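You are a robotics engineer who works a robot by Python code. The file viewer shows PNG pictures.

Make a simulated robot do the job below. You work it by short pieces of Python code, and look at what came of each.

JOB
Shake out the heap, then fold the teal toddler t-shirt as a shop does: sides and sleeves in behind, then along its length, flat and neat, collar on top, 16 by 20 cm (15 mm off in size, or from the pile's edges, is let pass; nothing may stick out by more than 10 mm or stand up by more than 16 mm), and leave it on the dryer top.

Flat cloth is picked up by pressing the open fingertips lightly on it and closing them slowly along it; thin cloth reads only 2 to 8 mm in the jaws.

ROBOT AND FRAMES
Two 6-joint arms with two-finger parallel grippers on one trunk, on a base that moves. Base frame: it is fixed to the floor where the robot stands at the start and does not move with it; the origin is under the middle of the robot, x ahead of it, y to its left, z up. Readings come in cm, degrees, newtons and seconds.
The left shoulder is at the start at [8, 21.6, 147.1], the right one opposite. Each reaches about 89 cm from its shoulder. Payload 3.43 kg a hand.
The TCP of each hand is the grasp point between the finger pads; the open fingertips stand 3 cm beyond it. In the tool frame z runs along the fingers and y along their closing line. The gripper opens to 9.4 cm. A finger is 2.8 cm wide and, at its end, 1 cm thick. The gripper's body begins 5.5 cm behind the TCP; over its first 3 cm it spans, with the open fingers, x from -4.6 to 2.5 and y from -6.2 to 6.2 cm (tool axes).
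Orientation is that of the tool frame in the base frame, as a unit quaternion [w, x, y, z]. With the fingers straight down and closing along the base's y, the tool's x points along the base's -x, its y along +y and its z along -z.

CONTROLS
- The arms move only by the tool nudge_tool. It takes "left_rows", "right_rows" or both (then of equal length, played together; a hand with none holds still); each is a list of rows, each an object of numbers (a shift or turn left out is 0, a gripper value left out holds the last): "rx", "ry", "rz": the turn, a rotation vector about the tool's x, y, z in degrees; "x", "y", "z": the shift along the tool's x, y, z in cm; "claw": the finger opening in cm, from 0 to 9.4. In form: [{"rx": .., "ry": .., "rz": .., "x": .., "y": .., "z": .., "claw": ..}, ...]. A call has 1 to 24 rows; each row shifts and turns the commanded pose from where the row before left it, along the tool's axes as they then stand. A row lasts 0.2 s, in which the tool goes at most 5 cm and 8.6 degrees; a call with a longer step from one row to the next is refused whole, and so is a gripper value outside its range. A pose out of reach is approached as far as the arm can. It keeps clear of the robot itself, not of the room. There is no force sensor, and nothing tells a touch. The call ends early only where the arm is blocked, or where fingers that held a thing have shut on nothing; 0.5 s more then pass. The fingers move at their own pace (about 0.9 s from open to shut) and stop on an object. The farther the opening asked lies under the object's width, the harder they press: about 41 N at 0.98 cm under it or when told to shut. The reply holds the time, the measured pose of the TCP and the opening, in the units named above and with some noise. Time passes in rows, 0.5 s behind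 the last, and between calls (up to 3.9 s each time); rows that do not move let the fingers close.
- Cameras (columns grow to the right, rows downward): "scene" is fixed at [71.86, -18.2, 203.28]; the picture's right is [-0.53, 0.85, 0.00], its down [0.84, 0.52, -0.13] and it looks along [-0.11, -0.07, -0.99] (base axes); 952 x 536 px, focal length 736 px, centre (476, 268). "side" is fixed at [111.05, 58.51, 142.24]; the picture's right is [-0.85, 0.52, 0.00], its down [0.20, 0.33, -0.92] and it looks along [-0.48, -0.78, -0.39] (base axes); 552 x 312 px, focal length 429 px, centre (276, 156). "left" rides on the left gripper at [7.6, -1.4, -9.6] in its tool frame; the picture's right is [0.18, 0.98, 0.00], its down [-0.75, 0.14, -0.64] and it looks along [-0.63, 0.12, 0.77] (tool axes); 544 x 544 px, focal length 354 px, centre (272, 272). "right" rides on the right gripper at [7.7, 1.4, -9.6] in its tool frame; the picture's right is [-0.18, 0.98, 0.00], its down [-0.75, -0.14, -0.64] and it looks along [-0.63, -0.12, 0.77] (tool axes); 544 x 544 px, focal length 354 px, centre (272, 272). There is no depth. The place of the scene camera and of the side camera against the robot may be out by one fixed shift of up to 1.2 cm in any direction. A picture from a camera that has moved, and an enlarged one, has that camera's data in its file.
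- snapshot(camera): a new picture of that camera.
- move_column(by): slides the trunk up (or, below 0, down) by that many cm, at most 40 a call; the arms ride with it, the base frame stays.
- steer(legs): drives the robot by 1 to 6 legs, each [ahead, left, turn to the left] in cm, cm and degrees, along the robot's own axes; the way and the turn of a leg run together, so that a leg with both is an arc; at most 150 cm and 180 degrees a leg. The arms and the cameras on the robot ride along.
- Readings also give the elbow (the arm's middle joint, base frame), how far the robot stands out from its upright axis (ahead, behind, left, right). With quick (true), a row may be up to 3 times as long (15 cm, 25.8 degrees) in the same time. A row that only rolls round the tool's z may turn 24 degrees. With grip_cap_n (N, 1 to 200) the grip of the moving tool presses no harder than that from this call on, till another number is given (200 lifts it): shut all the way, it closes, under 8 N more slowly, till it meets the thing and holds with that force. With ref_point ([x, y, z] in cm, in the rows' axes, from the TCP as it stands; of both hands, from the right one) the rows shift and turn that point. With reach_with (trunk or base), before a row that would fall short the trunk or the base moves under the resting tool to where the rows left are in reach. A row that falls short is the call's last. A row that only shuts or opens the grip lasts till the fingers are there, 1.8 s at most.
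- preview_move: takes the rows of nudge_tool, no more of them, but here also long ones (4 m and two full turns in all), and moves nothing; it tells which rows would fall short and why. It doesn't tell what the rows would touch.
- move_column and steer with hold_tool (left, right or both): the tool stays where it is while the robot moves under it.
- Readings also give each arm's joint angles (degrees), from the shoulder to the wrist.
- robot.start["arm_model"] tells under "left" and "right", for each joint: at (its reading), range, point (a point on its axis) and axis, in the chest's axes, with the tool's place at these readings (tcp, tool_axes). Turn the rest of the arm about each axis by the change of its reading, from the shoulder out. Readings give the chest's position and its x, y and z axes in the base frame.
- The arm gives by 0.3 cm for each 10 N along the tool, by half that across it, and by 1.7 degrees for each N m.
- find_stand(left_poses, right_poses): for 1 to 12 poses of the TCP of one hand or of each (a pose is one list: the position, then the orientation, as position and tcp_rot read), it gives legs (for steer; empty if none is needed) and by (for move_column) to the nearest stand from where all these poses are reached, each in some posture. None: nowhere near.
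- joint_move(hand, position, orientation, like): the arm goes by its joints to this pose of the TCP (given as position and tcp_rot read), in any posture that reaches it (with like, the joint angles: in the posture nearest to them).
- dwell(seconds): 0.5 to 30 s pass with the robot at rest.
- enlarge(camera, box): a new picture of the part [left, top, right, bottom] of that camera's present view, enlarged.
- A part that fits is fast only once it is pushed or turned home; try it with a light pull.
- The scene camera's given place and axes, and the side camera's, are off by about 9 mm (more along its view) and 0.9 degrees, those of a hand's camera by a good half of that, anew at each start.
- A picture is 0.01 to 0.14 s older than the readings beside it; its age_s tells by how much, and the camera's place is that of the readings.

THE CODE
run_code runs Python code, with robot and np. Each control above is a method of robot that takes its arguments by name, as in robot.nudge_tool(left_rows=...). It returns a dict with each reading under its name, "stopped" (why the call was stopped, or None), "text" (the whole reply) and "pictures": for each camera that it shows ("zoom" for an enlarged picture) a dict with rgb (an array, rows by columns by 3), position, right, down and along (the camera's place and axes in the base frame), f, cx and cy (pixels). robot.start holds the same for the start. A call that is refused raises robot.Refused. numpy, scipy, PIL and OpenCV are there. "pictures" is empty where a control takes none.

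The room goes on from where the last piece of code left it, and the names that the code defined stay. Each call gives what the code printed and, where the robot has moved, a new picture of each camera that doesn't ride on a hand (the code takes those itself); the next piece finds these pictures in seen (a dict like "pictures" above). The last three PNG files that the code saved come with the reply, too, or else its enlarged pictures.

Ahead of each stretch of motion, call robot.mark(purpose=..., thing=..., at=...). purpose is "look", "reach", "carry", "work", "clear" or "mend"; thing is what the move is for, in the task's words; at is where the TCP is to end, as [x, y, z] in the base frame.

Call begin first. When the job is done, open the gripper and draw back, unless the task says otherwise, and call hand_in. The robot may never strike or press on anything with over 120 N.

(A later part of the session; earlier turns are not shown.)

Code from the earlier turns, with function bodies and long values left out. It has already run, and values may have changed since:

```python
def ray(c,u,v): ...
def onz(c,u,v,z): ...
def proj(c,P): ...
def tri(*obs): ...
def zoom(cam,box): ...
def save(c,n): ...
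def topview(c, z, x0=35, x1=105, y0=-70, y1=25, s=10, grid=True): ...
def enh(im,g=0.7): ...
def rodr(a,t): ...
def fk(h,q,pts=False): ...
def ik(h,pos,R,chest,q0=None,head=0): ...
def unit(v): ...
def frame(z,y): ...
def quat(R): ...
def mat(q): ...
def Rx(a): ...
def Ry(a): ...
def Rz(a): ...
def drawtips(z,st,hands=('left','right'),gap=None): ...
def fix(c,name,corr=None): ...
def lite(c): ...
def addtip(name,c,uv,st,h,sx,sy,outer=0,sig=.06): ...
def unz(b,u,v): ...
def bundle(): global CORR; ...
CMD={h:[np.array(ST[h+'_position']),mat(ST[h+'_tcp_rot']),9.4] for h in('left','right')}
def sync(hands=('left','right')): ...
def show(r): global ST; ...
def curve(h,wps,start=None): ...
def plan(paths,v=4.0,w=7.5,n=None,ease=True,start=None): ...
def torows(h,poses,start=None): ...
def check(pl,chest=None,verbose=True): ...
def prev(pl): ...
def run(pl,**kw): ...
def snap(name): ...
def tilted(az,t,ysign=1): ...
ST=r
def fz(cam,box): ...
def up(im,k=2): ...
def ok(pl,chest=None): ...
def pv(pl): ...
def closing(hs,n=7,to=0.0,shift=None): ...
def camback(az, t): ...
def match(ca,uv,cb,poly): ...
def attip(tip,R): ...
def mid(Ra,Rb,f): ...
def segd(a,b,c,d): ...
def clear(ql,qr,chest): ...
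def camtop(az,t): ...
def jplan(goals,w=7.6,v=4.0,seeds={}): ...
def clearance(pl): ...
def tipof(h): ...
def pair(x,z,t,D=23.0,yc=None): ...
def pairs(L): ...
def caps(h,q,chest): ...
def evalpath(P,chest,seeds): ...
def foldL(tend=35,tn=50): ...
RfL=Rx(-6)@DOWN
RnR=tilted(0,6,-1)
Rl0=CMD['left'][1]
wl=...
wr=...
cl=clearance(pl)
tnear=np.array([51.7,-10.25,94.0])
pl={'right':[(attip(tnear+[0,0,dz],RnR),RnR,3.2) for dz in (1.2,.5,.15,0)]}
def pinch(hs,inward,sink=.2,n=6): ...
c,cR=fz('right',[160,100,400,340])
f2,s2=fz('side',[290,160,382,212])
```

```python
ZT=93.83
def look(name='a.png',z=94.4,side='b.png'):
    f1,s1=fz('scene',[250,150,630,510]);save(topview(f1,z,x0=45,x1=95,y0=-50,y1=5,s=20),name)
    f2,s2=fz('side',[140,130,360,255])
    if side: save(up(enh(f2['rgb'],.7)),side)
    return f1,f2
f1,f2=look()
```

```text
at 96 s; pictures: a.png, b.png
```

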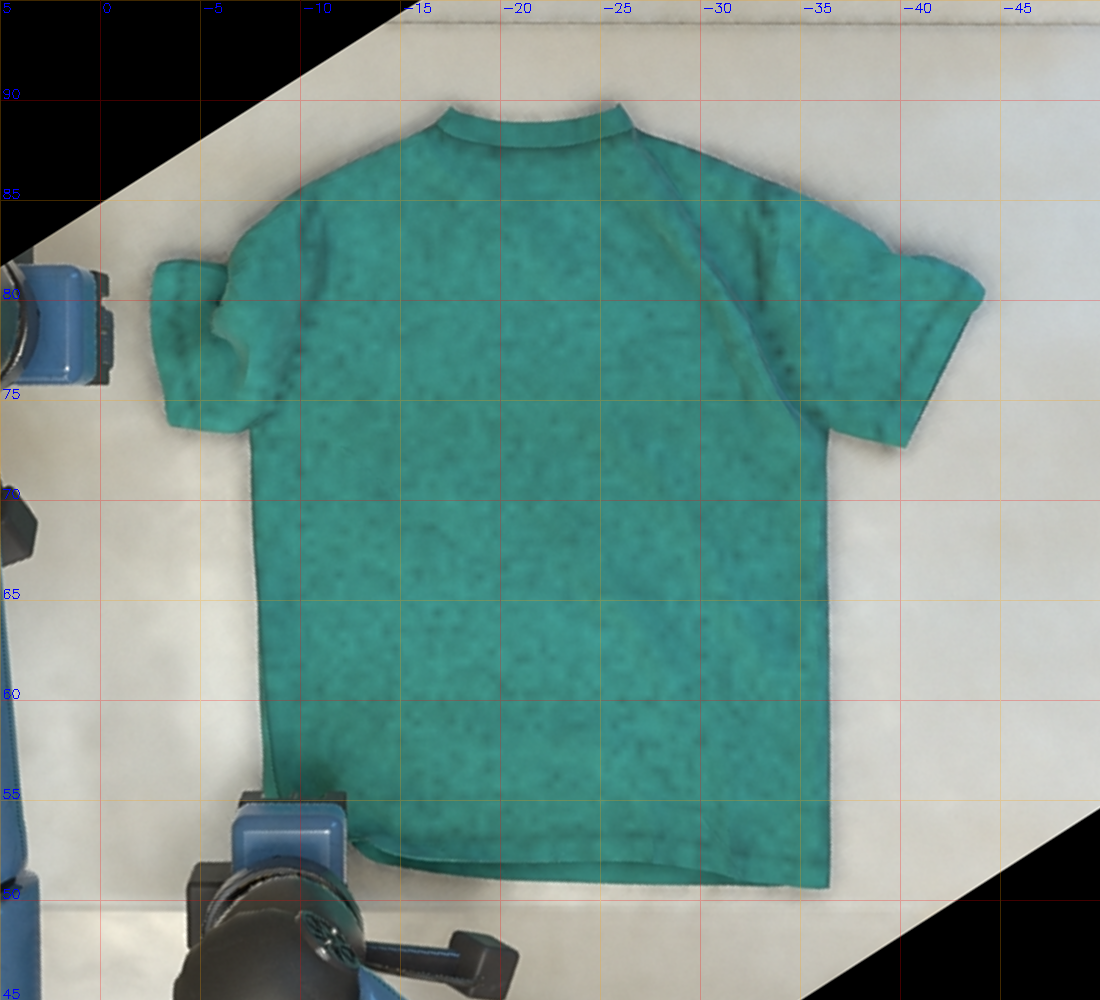

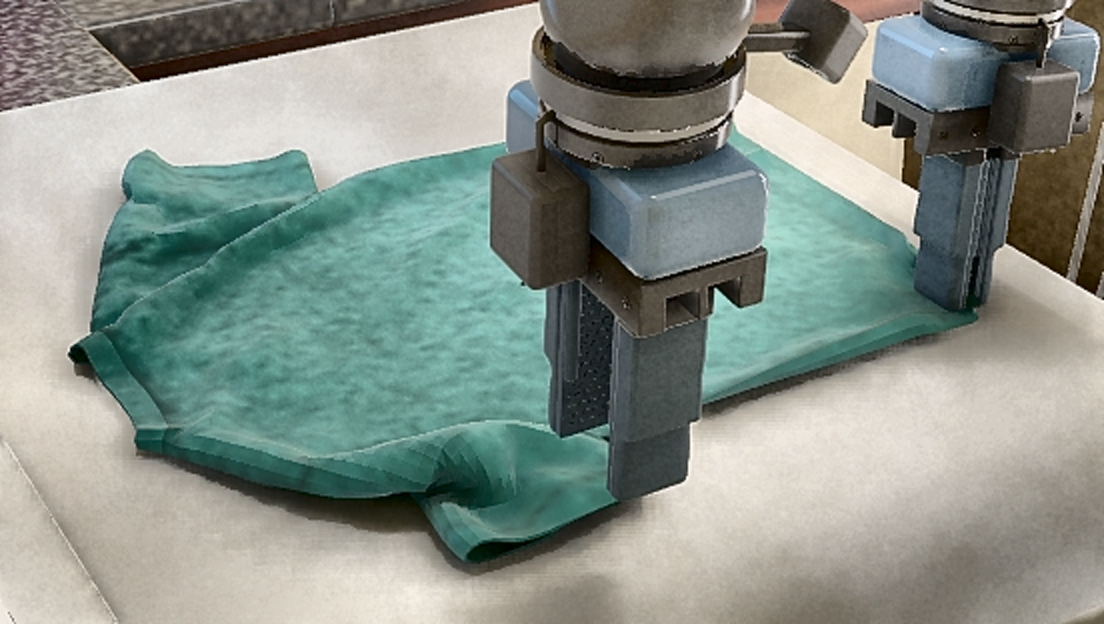

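```python
tfar=np.array([77.4,-3.6,94.02])
R50=tilted(0,48,-1)
wl=[(attip([77.4,-2.6,97],RfL),RfL,3.2),(attip(tfar+[0,0.1,1],RfL),RfL,3.2),(attip(tfar,RfL),RfL,3.2)]
wr=[(attip([52.85,-10.3,94.7],tilted(0,28,-1)),tilted(0,28,-1),0),(attip([52.75,-10.3,95.0],tilted(0,41,-1)),tilted(0,41,-1),0),(attip([52.7,-10.3,95.1],R50),R50,0)]
pl=plan({'left':wl,'right':wr},v=2,w=6.5)
cl=clearance(pl);print(cl)
robot.mark(purpose='reach',thing='left cuff of the t-shirt',at=list(attip(tfar,RfL)))
if min(cl)>2 and ok(pl) and pv(pl):
    r=run(pl)
    c,cL=fz('left',[150,100,390,340]);c2,cR=fz('right',[160,100,400,340]);save(np.hstack([enh(c['rgb']),enh(c2['rgb'])]),'a.png')
    f2,s2=fz('side',[200,200,292,255]);save(up(enh(f2['rgb'])),'b.png')
```

```text
[4.1, 3.4, 3.4, 4.1, 5.5, 7.4, 9.7, 10.8]
left 8 rows; short: [] q end [ -1.  39.  43.   6. -83.  -0.] max dq 3
right 8 rows; short: [] q end [-66.   2.  88. -45. -72. -16.] max dq 7
right hand would fall short: row 5, 6, 7 (row 5: the arm would meet the robot's body; short by 0.3 cm and 6.0 degrees; no clear posture reaches the last pose from here; it does with the base 0.0 cm ahead and 10.0 to the left; it does with the tool turned by [7.0, 11.0, 8.0] degrees about the base axes; with reach_with the robot looks for a place from which the rows are in reach)
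at 96 s; pictures: scene, side
```

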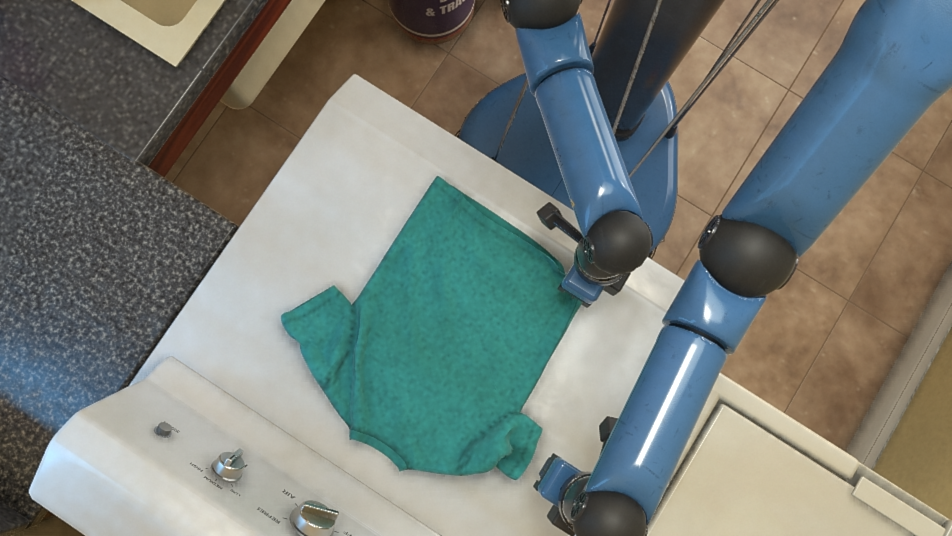

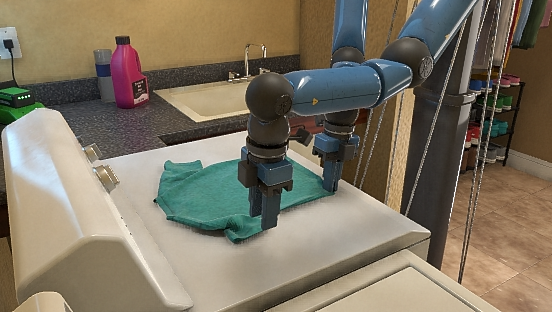

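```python
def probe(paths):
    r=robot.preview_move(**{h+'_rows':torows(h,paths[h]) for h in paths});t=r['text']
    return 'ok' if 'short' not in t else t[:170]
for y,z in ((-10.3,95.1),(-14.4,98.5),(-18.6,96.3)):
    for az in (0,15,30):
        res=[]
        for t in (30,38,46,54):
            R=tilted(az,t,-1);res.append((t,probe({'right':[(attip([52.7,y,z],R),R,0)]})[:2]))
        print(y,az,res)
```

```text
-10.3 0 [(30, 'ri'), (38, 'ri'), (46, 'ri'), (54, 'ri')]
-10.3 15 [(30, 'ok'), (38, 'ok'), (46, 'ri'), (54, 'ri')]
-10.3 30 [(30, 'ok'), (38, 'ok'), (46, 'ok'), (54, 'ok')]
-14.4 0 [(30, 'ok'), (38, 'ok'), (46, 'ri'), (54, 'ri')]
-14.4 15 [(30, 'ok'), (38, 'ok'), (46, 'ok'), (54, 'ok')]
-14.4 30 [(30, 'ok'), (38, 'ok'), (46, 'ok'), (54, 'ok')]
-18.6 0 [(30, 'ok'), (38, 'ok'), (46, 'ok'), (54, 'ok')]
-18.6 15 [(30, 'ok'), (38, 'ok'), (46, 'ok'), (54, 'ok')]
-18.6 30 [(30, 'ok'), (38, 'ok'), (46, 'ok'), (54, 'ok')]
at 96 s; pictures: scene, side
```

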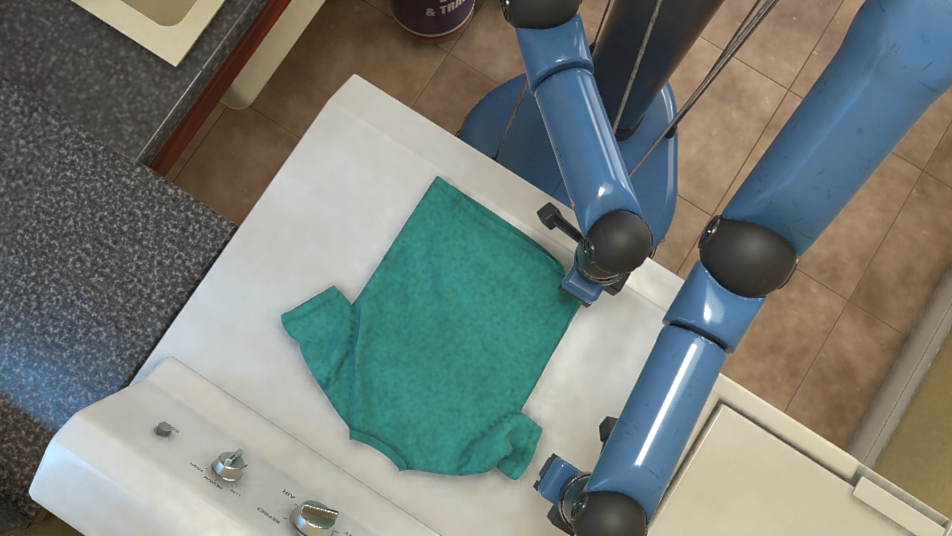

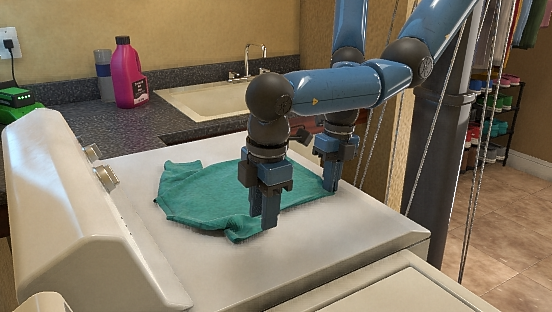

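```python
def nearR(az,t,th,sg=1):
    # sg=+1: left flap (hem runs toward -y at first)
    z=tilted(az,t)[:,2];u=np.array([0,-sg*np.cos(np.radians(th)),-np.sin(np.radians(th))])
    x=unit(u-z*(u@z));return np.column_stack([x,np.cross(z,x),z])
Rn=nearR(12,22,4)
wr=[(attip([52.85,-10.3,94.3],mid(RnR,Rn,.4)),mid(RnR,Rn,.4),0),(attip([52.8,-10.3,94.55],mid(RnR,Rn,.8)),mid(RnR,Rn,.8),0),(attip([52.8,-10.3,94.7],Rn),Rn,0)]
pl=plan({'left':wl,'right':wr},v=1.6,w=6.5)
cl=clearance(pl);print(cl)
if min(cl)>2 and ok(pl) and pv(pl):
    r=run(pl)
    c,cL=fz('left',[150,100,390,340]);c2,cR=fz('right',[160,100,400,340]);save(np.hstack([enh(c['rgb']),enh(c2['rgb'])]),'a.png')
    f2,s2=fz('side',[200,200,292,255]);save(up(enh(f2['rgb'])),'b.png')
```

```text
[4.4, 3.8, 3.4, 3.5, 4.2, 4.7]
left 6 rows; short: [] q end [ -1.  39.  43.   6. -83.  -0.] max dq 4
right 6 rows; short: [] q end [-53.   6.  93. -14. -82. -37.] max dq 3
every row is in reach
t 97.2 stopped None chest [12.54, -22.05, 150.69]
  left [77.53 -3.36 97.08] gap 3.16 err [ 0.13 -0.07  0.08] [-0.2 -0.1  0.1] q [-0.7, 39.5, 0.0, 43.4, 6.2, -82.7, 0.0]
  right [ 51.65 -10.57  97.5 ] gap 0.23 err [-0.05 -0.04  0.02] [-0.1  0.2  0. ] q [-53.1, 5.9, 0.0, 93.4, -14.2, -82.7, -36.6]
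at 98 s; pictures: scene, side, a.png, b.png
```

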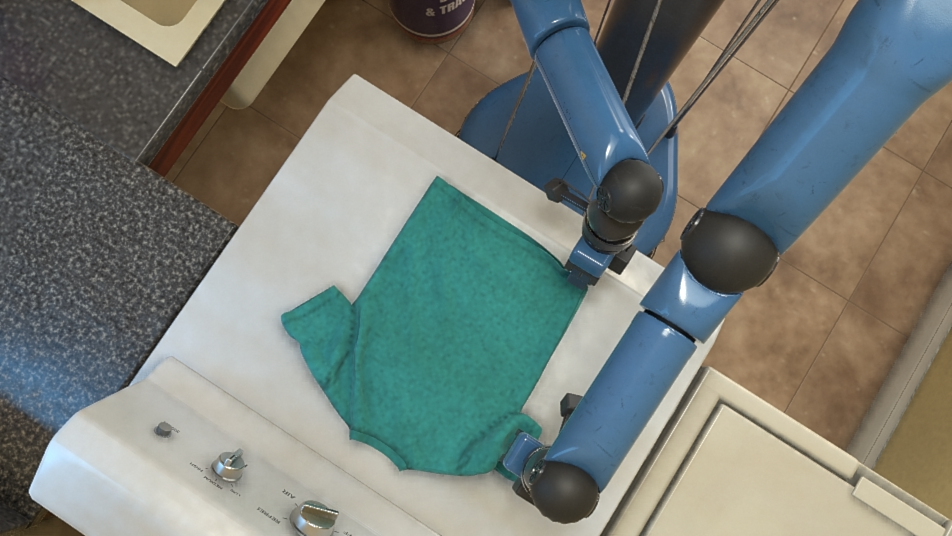

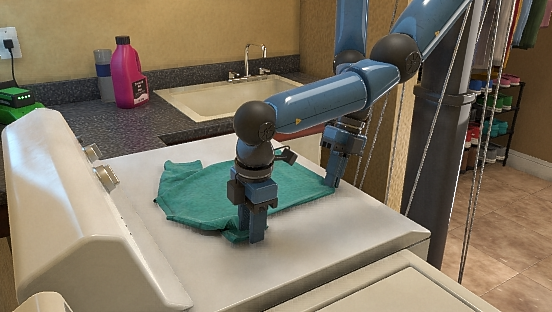

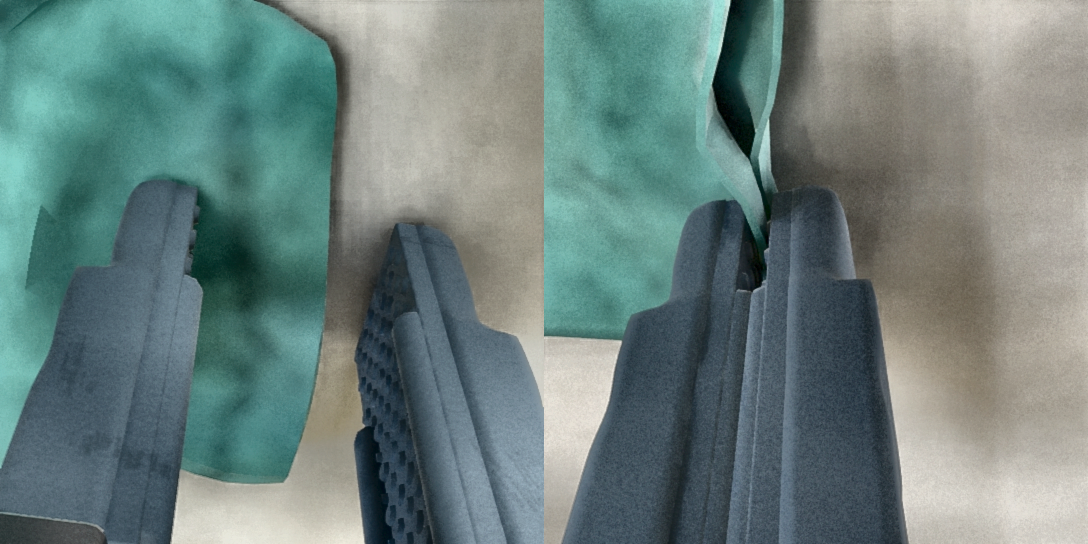

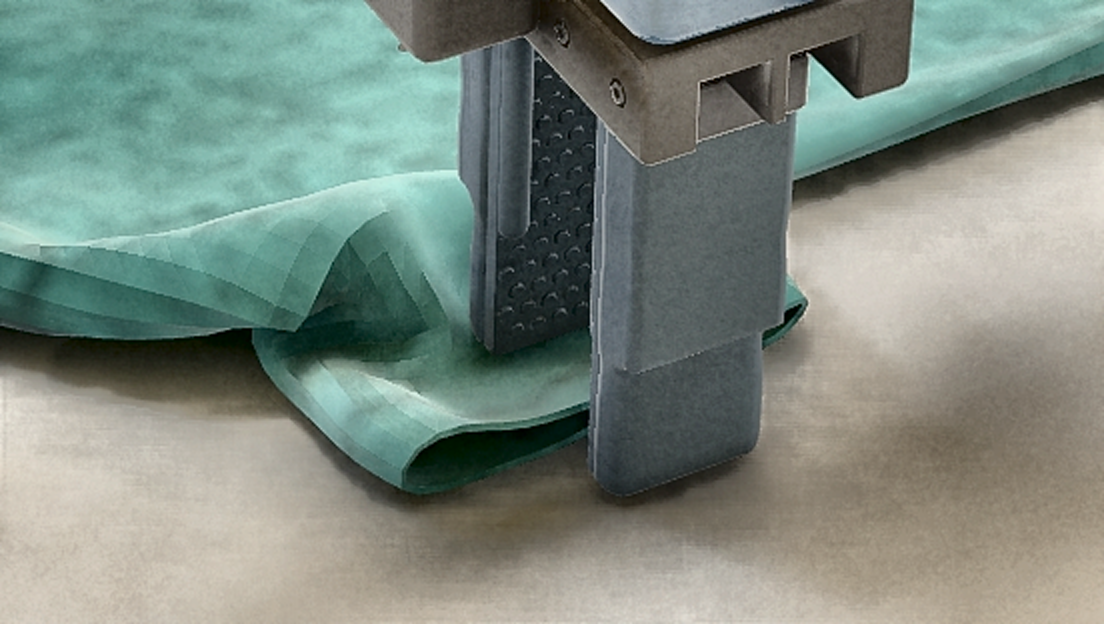

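```python
r=run(pinch(['left'],{'left':[0,-1,0]},sink=.28))
c,cL=fz('left',[150,100,390,340]);save(up(enh(c['rgb'])),'c.png')
f1,f2=look()
```

```text
t 102.5 stopped None chest [12.51, -22.07, 150.69]
  left [77.54 -4.75 96.9 ] gap 0.23 err [ 0.14 -0.06  0.18] [-0.1 -0.2  0.2] q [-2.1, 39.7, 0.0, 42.6, 6.1, -81.9, 1.4]
  right [ 51.57 -10.61  97.56] gap 0.23 err [-0.13 -0.08  0.08] [-0.1  0.2  0. ] q [-53.1, 5.9, 0.0, 93.6, -14.2, -82.9, -36.6]
at 103 s; pictures: scene, side, c.png, a.png, b.png
```

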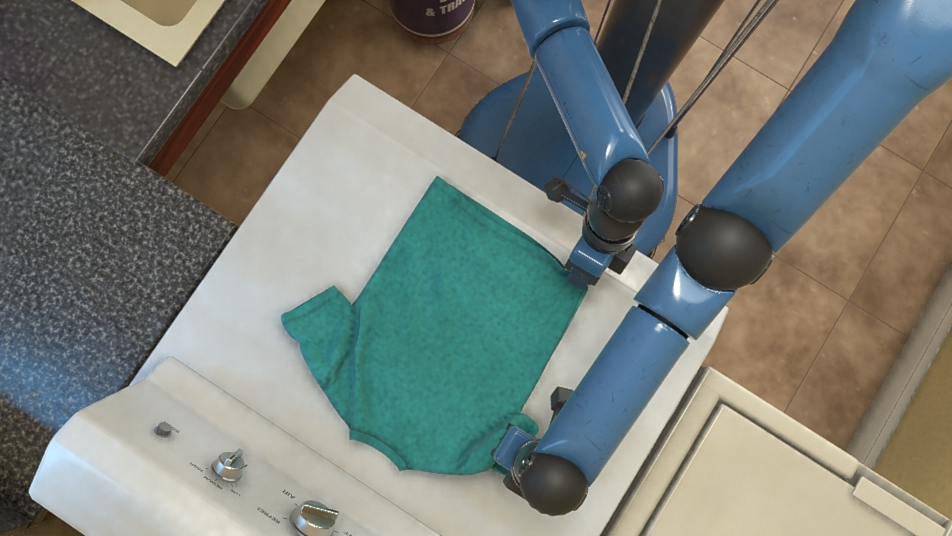

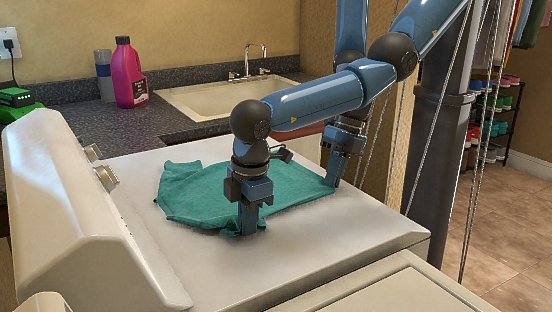

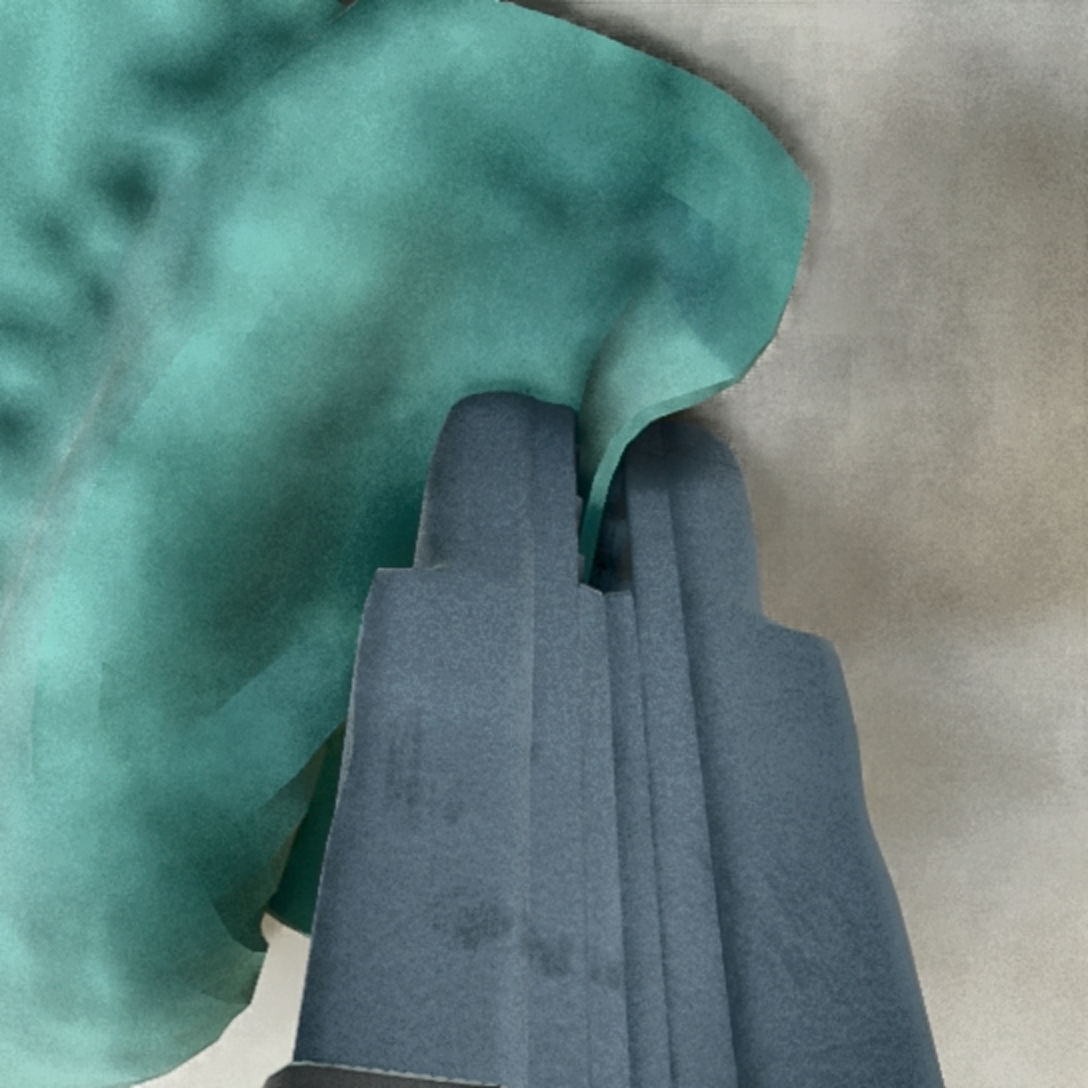

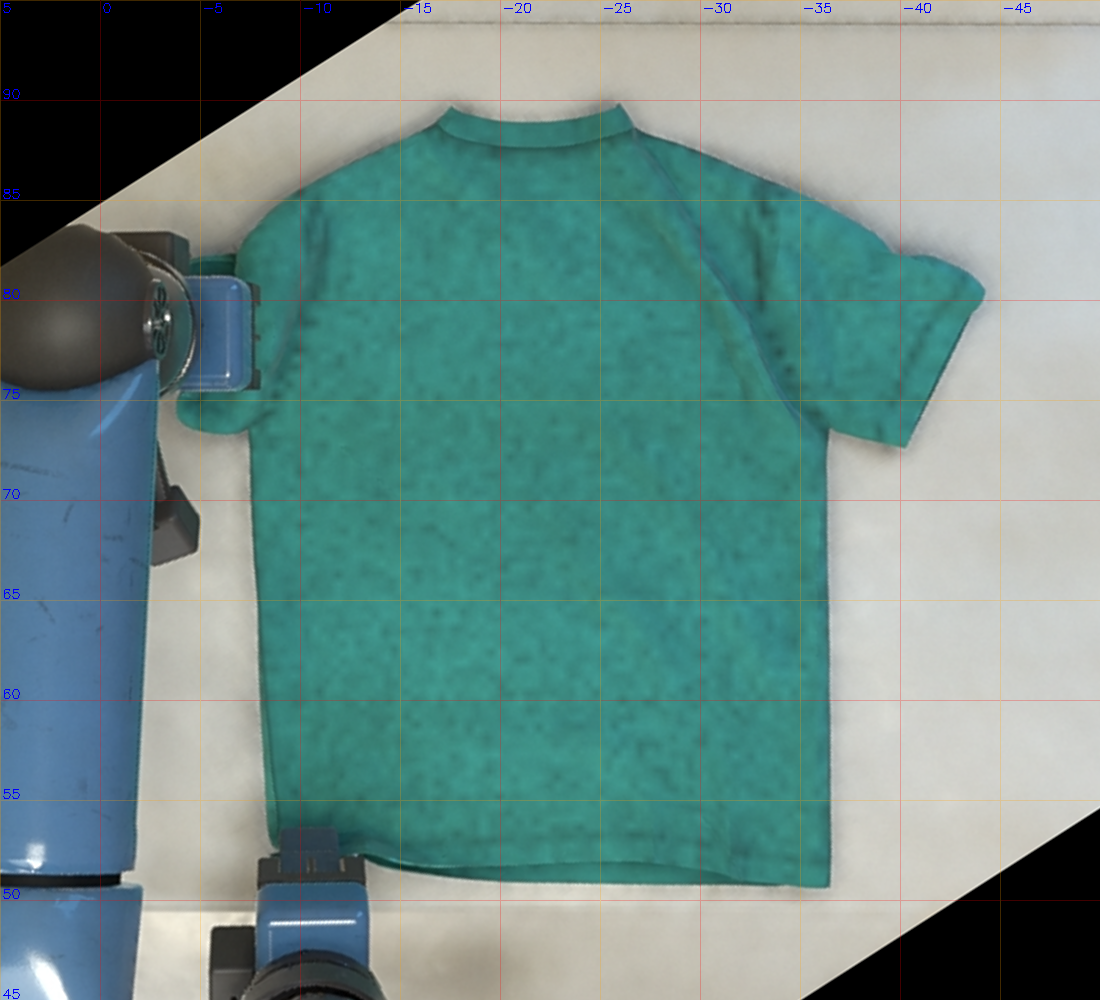

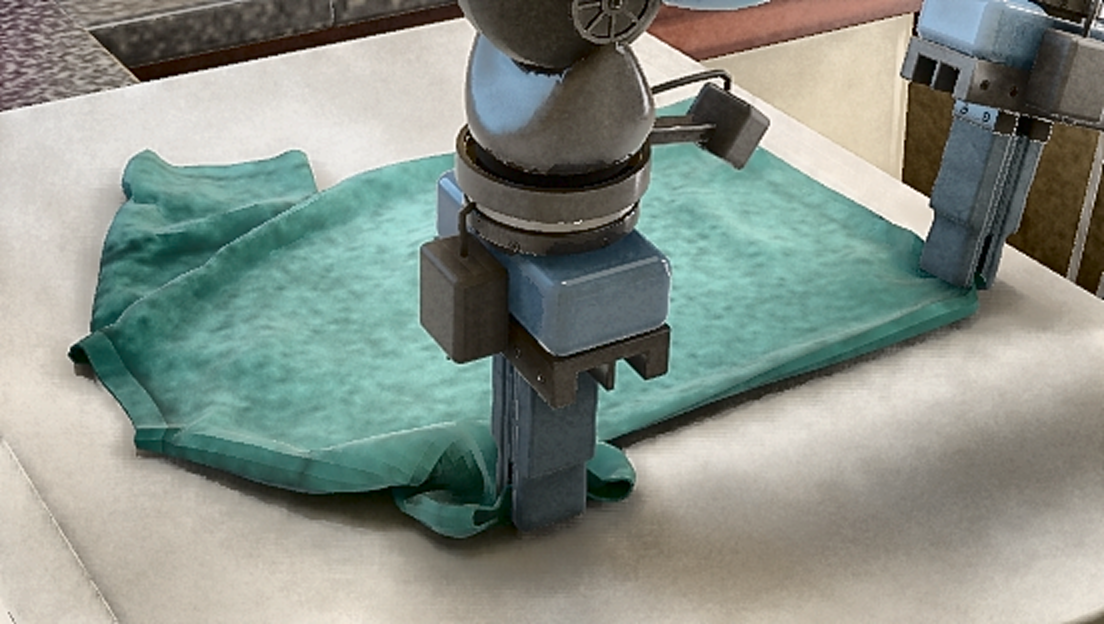

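```python
def farR(zdir,th,sg=1,yaw=26):
    c=np.array([np.cos(np.radians(yaw)),sg*np.sin(np.radians(yaw))*np.cos(np.radians(th)),np.sin(np.radians(yaw))*np.sin(np.radians(th))])
    z=unit(zdir);x=unit(-c+z*(c@z));return np.column_stack([x,np.cross(z,x),z])
def W(tip,R,c=0): return (attip(tip,R),R,c)
farL=[W([76.9,-3.9,96.6],farR([.12,-.25,-1],15,yaw=20)),W([76.7,-6.7,101.6],farR([.3,-.3,-1],50)),W([76.7,-13.85,104.8],farR([.42,-.05,-1],95)),
      W([76.7,-21,102.5],farR([.5,.25,-1],140)),W([76.7,-23.9,96.6],farR([.55,.5,-1],178))]
nearL=[W([52.7,-10.5,95.7],nearR(26,35,22)),W([52.6,-11.4,97.4],nearR(36,52,60)),W([52.5,-14.3,98.8],nearR(26,66,108)),
       W([52.5,-17.1,98.0],nearR(4,62,152)),W([52.5,-18.3,96.3],nearR(0,54,180))]
plF=plan({'left':farL,'right':nearL},v=2.2,w=7)
cl=clearance(plF);print(cl);ok(plF)
print(probe({h:plF[h][:24] for h in plF}));print(probe({'left':farL,'right':nearL}))
for p,R,c in plF['right'][::3]:
    print((p+R@[9.7,1.4,-10.5]).round(1),(p+R@[2.5,6.2,-5.5]).round(1),(p+R@[2.5,-6.2,-5.5]).round(1))
```

```text
[4.9, 6.3, 7.8, 9.1, 10.3, 11.2, 12.0, 12.0, 11.6, 11.1, 10.7, 10.3, 9.9, 9.5, 9.2, 8.9, 8.6, 8.3, 8.0, 7.8, 7.6, 7.3, 6.9, 6.3, 5.8, 5.6, 5.8, 6.7, 7.5]
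left 29 rows; short: [] q end [-36.  39.  40. -37. -74.  15.] max dq 10
right 29 rows; short: [] q end [-63. -11. 100. -51. -68. 164.] max dq 12
right hand would fall short: row 20, 21, 22, 23, 24 (row 20: the arm would meet the robot's body; short by 0.2 cm and 7.0 degrees; no clear posture reaches the last pose 
right hand would fall short: row 4, 5 (row 4: the arm would meet the robot's body; short by 1.2 cm and 37.0 degrees; no clear posture reaches the last pose from here; it 
[ 46.1 -21.4 105.4] [ 43.7 -13.4  99.9] [ 55.1 -14.1 104.7]
[ 43.8 -23.  102.5] [ 42.8 -13.8  98.8] [ 53.3 -16.8 104.7]
[ 41.6 -23.5  99.3] [ 42.2 -13.5  98.8] [ 51.8 -19.8 103.5]
[ 39.3 -22.2  97.2] [ 41.9 -12.8  99.4] [ 50.  -21.9 101.7]
[ 37.3 -19.8  96.4] [ 42.  -12.2 100.7] [ 47.9 -23.   99.9]
[ 36.2 -16.7  96.4] [ 42.6 -11.7 102.2] [ 45.8 -22.9  98.1]
[ 36.1 -13.2  97.8] [ 43.9 -11.4 103.7] [ 43.9 -21.7  96.8]
[ 37.1 -10.2  99.9] [ 45.5 -11.7 105.2] [ 42.5 -19.8  96.2]
[ 39.1  -8.4 102.6] [ 47.2 -13.  106.3] [ 41.8 -17.7  96.1]
[ 41.9  -8.5 105. ] [ 49.  -15.4 106.4] [ 41.9 -16.   96.2]
at 103 s; pictures: scene, side
```

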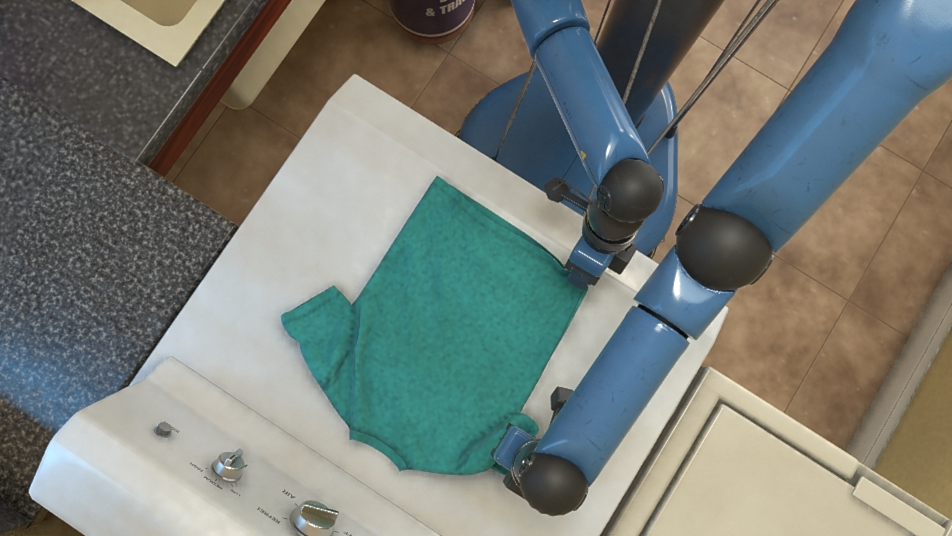

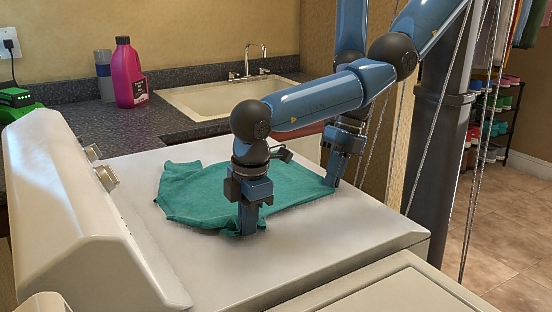

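```python
nearL=[W([52.7,-10.5,95.7],nearR(26,35,22)),W([52.6,-11.4,97.4],nearR(36,52,60)),W([52.5,-14.3,98.8],nearR(28,64,108)),
       W([52.5,-17.1,98.0],nearR(12,57,152)),W([52.5,-18.3,96.3],nearR(4,50,180))]
plF=plan({'left':farL,'right':nearL},v=2.2,w=7)
cl=clearance(plF);print(min(cl));g=ok(plF)
N=len(plF['left']);sub=list(range(1,N-1,2))+[N-1]
t=probe({h:[plF[h][i] for i in sub] for h in plF});print(t)
robot.mark(purpose='work',thing='fold the left side and sleeve of the t-shirt in',at=list(farL[-1][0]))
if g and t=='ok':
    k=int(np.argmax([p[2] for p,R,c in plF['left']]))+1;print(k,N)
    r=run({h:plF[h][:k] for h in plF})
    f1,f2=look()
    c,cL=snap('left');c2,cR=snap('right');save(np.hstack([enh(c['rgb']),enh(c2['rgb'])]),'c.png')
```

```text
4.9
left 29 rows; short: [] q end [-36.  39.  40. -37. -74.  15.] max dq 10
right 29 rows; short: [] q end [-60. -12. 103. -44. -65. 158.] max dq 12
ok
15 29
t 106.1 stopped None chest [12.54, -22.11, 150.69]
  left [ 75.67 -13.47 107.73] gap 0.23 err [ 0.12 -0.04  0.17] [-0.1  0.   0.1] q [-14.0, 23.3, 0.0, 87.4, -2.2, -88.2, 11.5]
  right [ 50.06 -15.61 100.16] gap 0.23 err [-0.07 -0.13  0.05] [-0.2 -0.  -0. ] q [-55.3, -18.4, 0.0, 104.5, -46.4, -34.2, 70.8]
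at 106 s; pictures: scene, side, a.png, b.png, c.png
```

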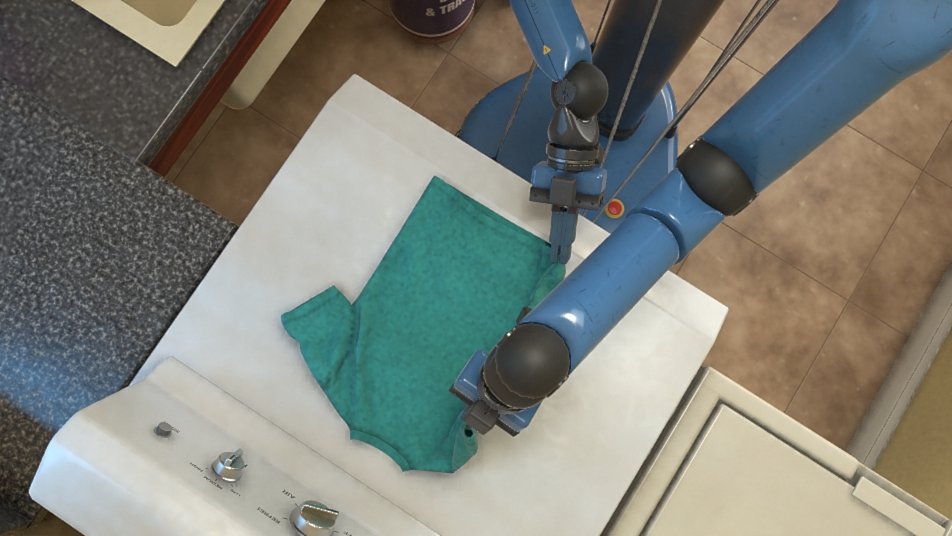

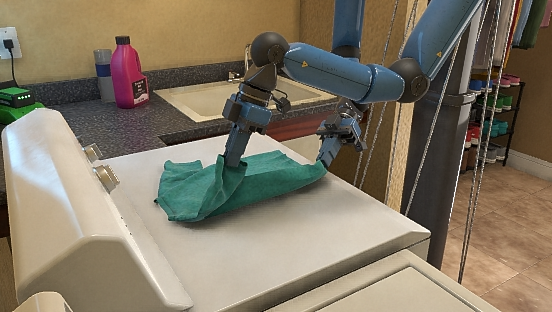

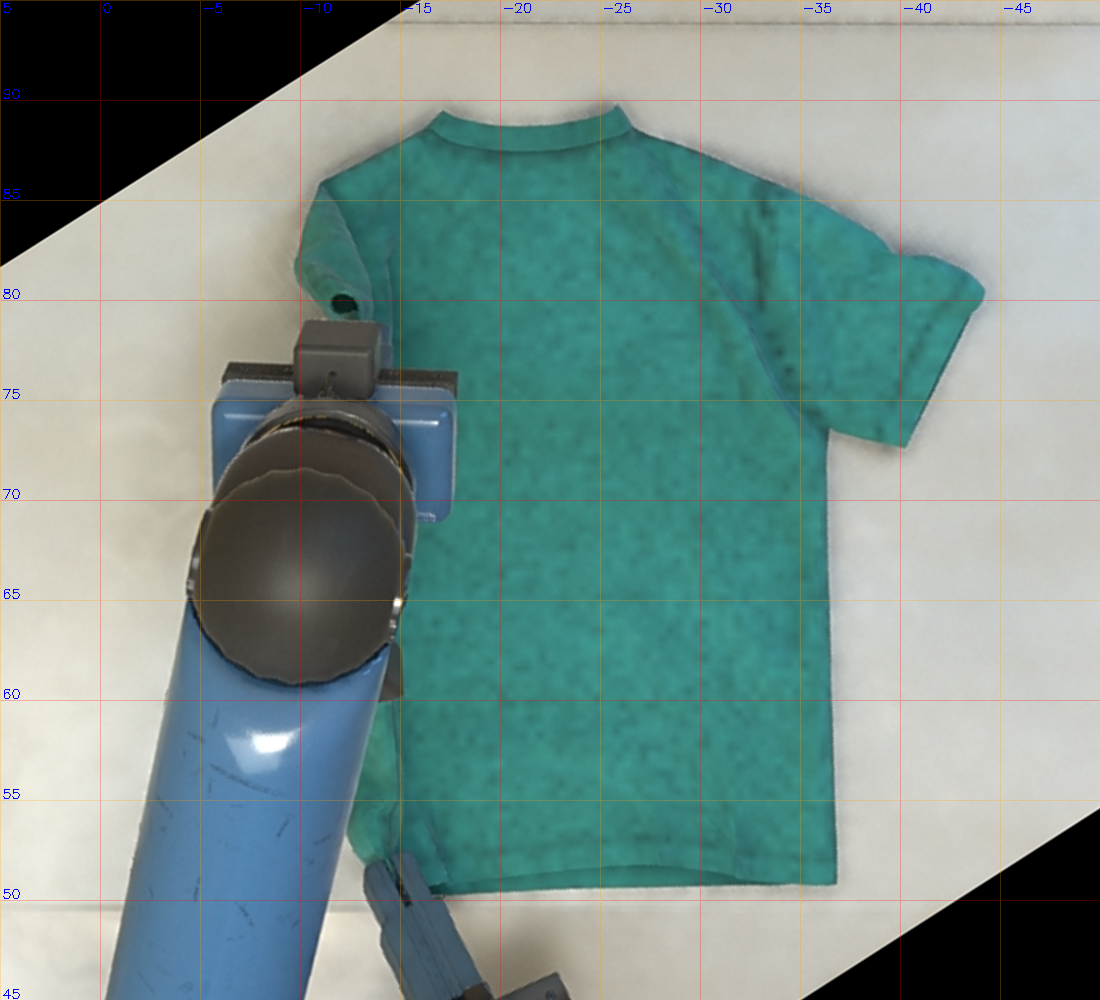

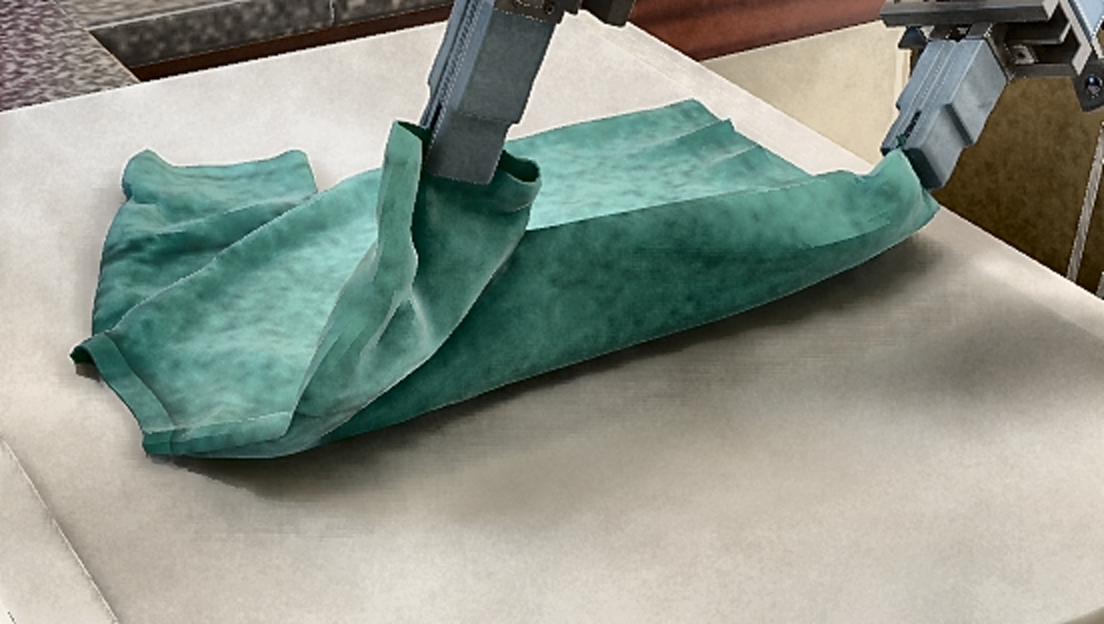

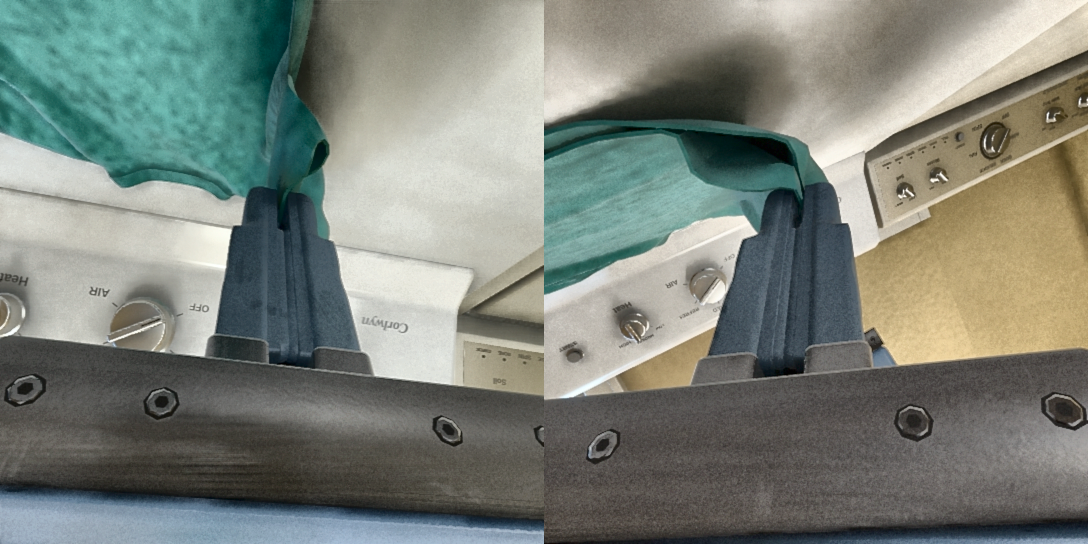

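```python
r=run({h:plF[h][k:] for h in plF})
f1,f2=look(z=95)
c,cL=snap('left');c2,cR=snap('right');save(np.hstack([enh(c['rgb']),enh(c2['rgb'])]),'c.png')
```

```text
t 109.7 stopped None chest [12.55, -22.08, 150.69]
  left [ 75.49 -25.14  99.12] gap 0.23 err [ 0.11 -0.04  0.11] [-0.2 -0.3  0.1] q [-35.6, 39.3, 0.0, 40.2, -37.4, -74.1, 15.2]
  right [ 50.14 -18.52  98.27] gap 0.23 err [-0.07 -0.06  0.04] [-0.1 -0.   0. ] q [-59.9, -12.2, 0.0, 103.4, -44.3, -65.5, 158.0]
at 110 s; pictures: scene, side, a.png, b.png, c.png
```

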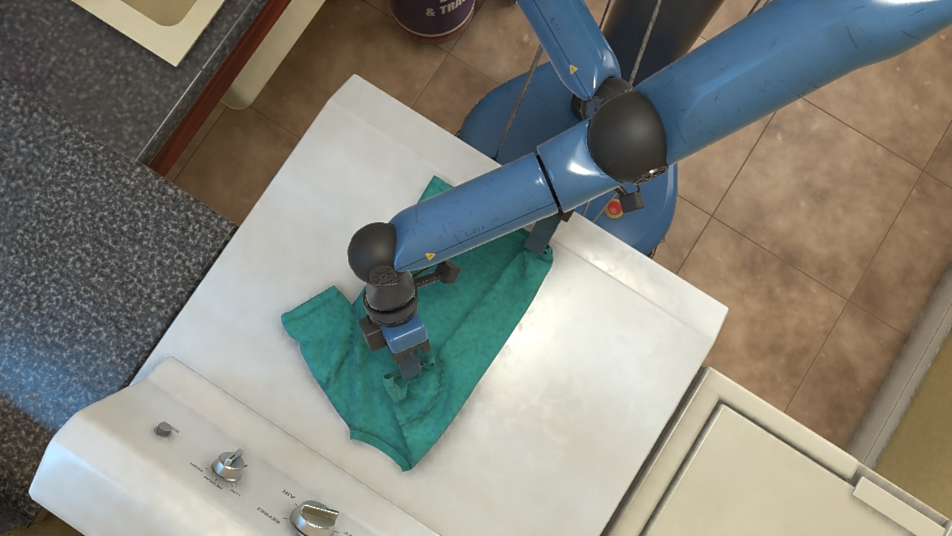

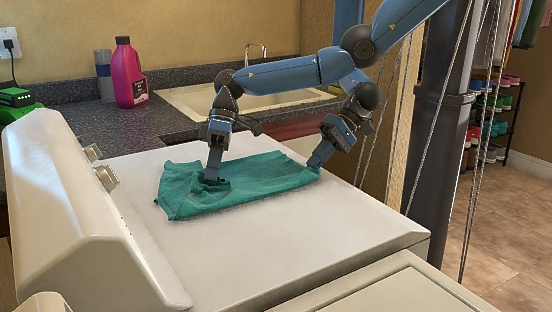

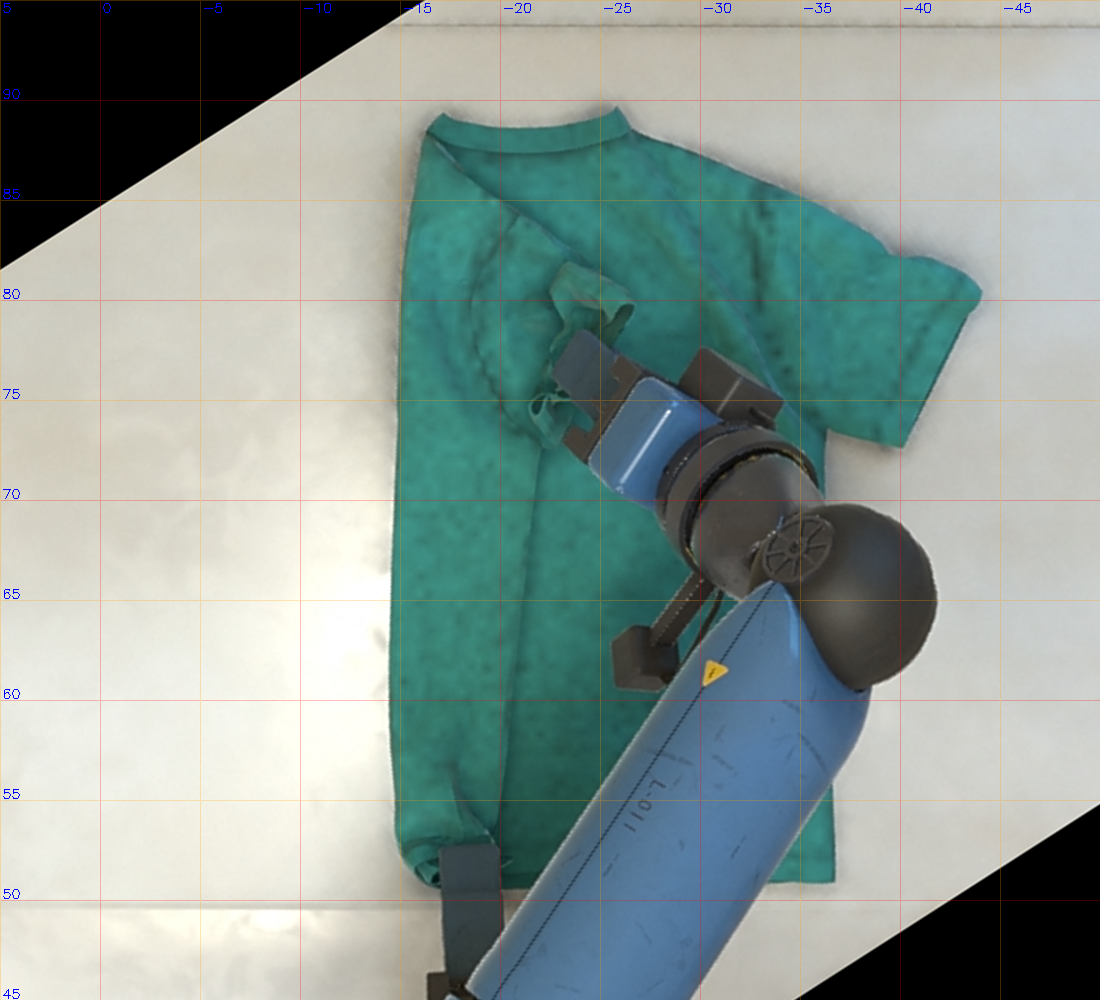

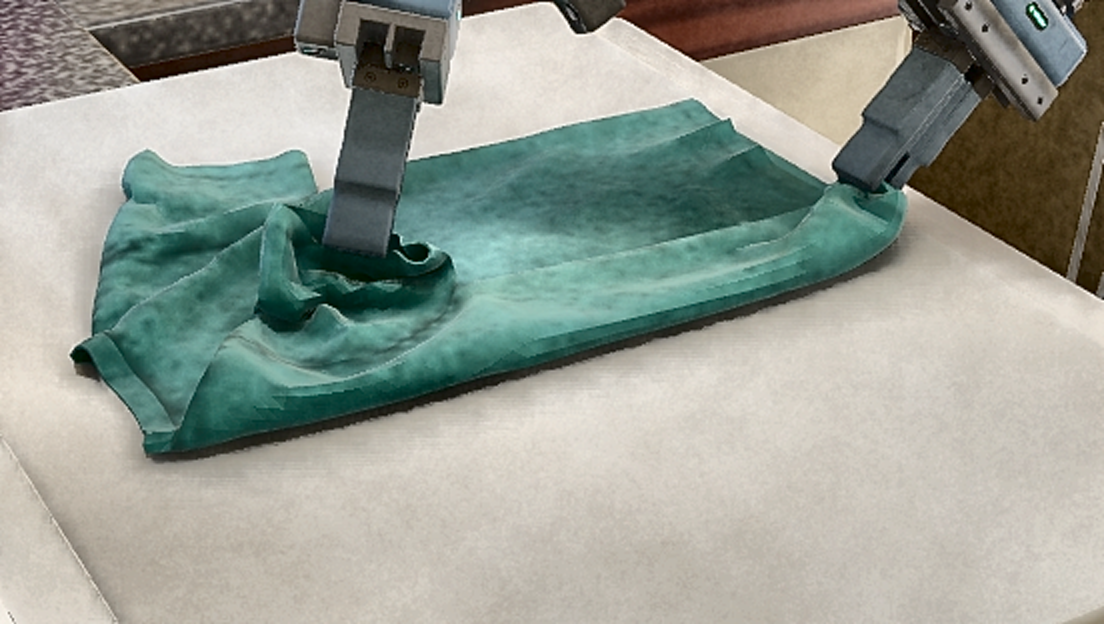

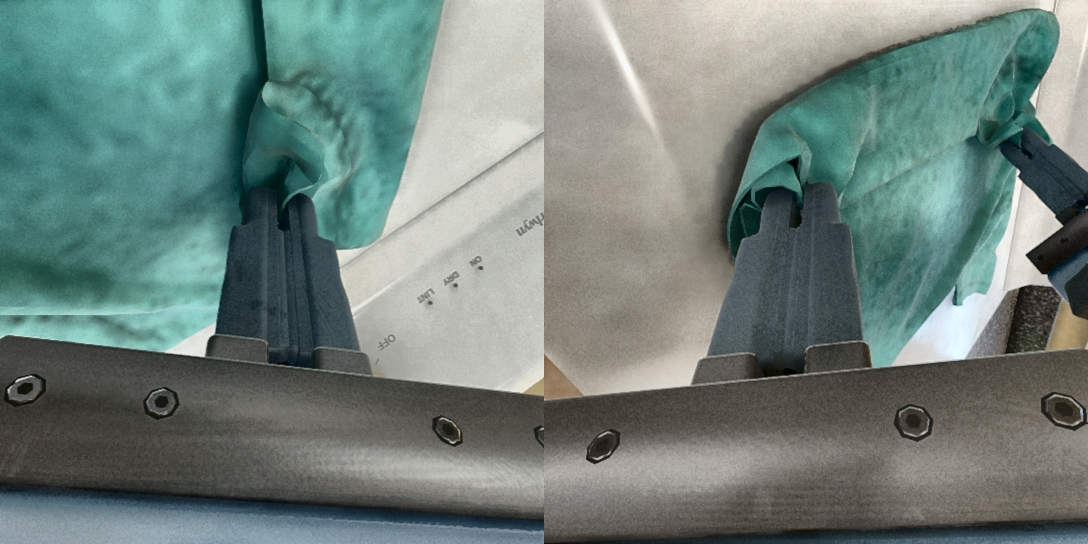

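```python
back=[W([77.2,-20.5,101.5],farR([.48,.25,-1],140,yaw=20)),W([77.6,-14.5,104.6],farR([.35,0,-1],95,yaw=16)),W([77.6,-9.5,103.8],farR([.28,-.2,-1],60,yaw=16))]
pl=plan({'left':back},v=2.2,w=7)
robot.mark(purpose='mend',thing='reset the left fold line of the t-shirt',at=list(back[-1][0]))
cl=clearance(pl);print(min(cl))
if min(cl)>2 and ok(pl) and probe(pl)=='ok':
    r=run(pl)
    f1,f2=look(z=95)
```

```text
4.2
left 10 rows; short: [] q end [ -5.  27.  81.   9. -91.  13.] max dq 11
t 112.5 stopped None chest [12.56, -22.07, 150.69]
  left [ 76.9   -9.   106.77] gap 0.23 err [ 0.09 -0.07  0.13] [ 0.1 -0.2 -0.1] q [-5.2, 26.9, 0.0, 80.8, 9.3, -91.0, 13.3]
  right [ 50.18 -18.5   98.29] gap 0.23 err [-0.03 -0.04  0.06] [-0.1 -0.1  0.2] q [-59.9, -12.2, 0.0, 103.4, -44.4, -65.4, 157.9]
at 114 s; pictures: scene, side, a.png, b.png
```

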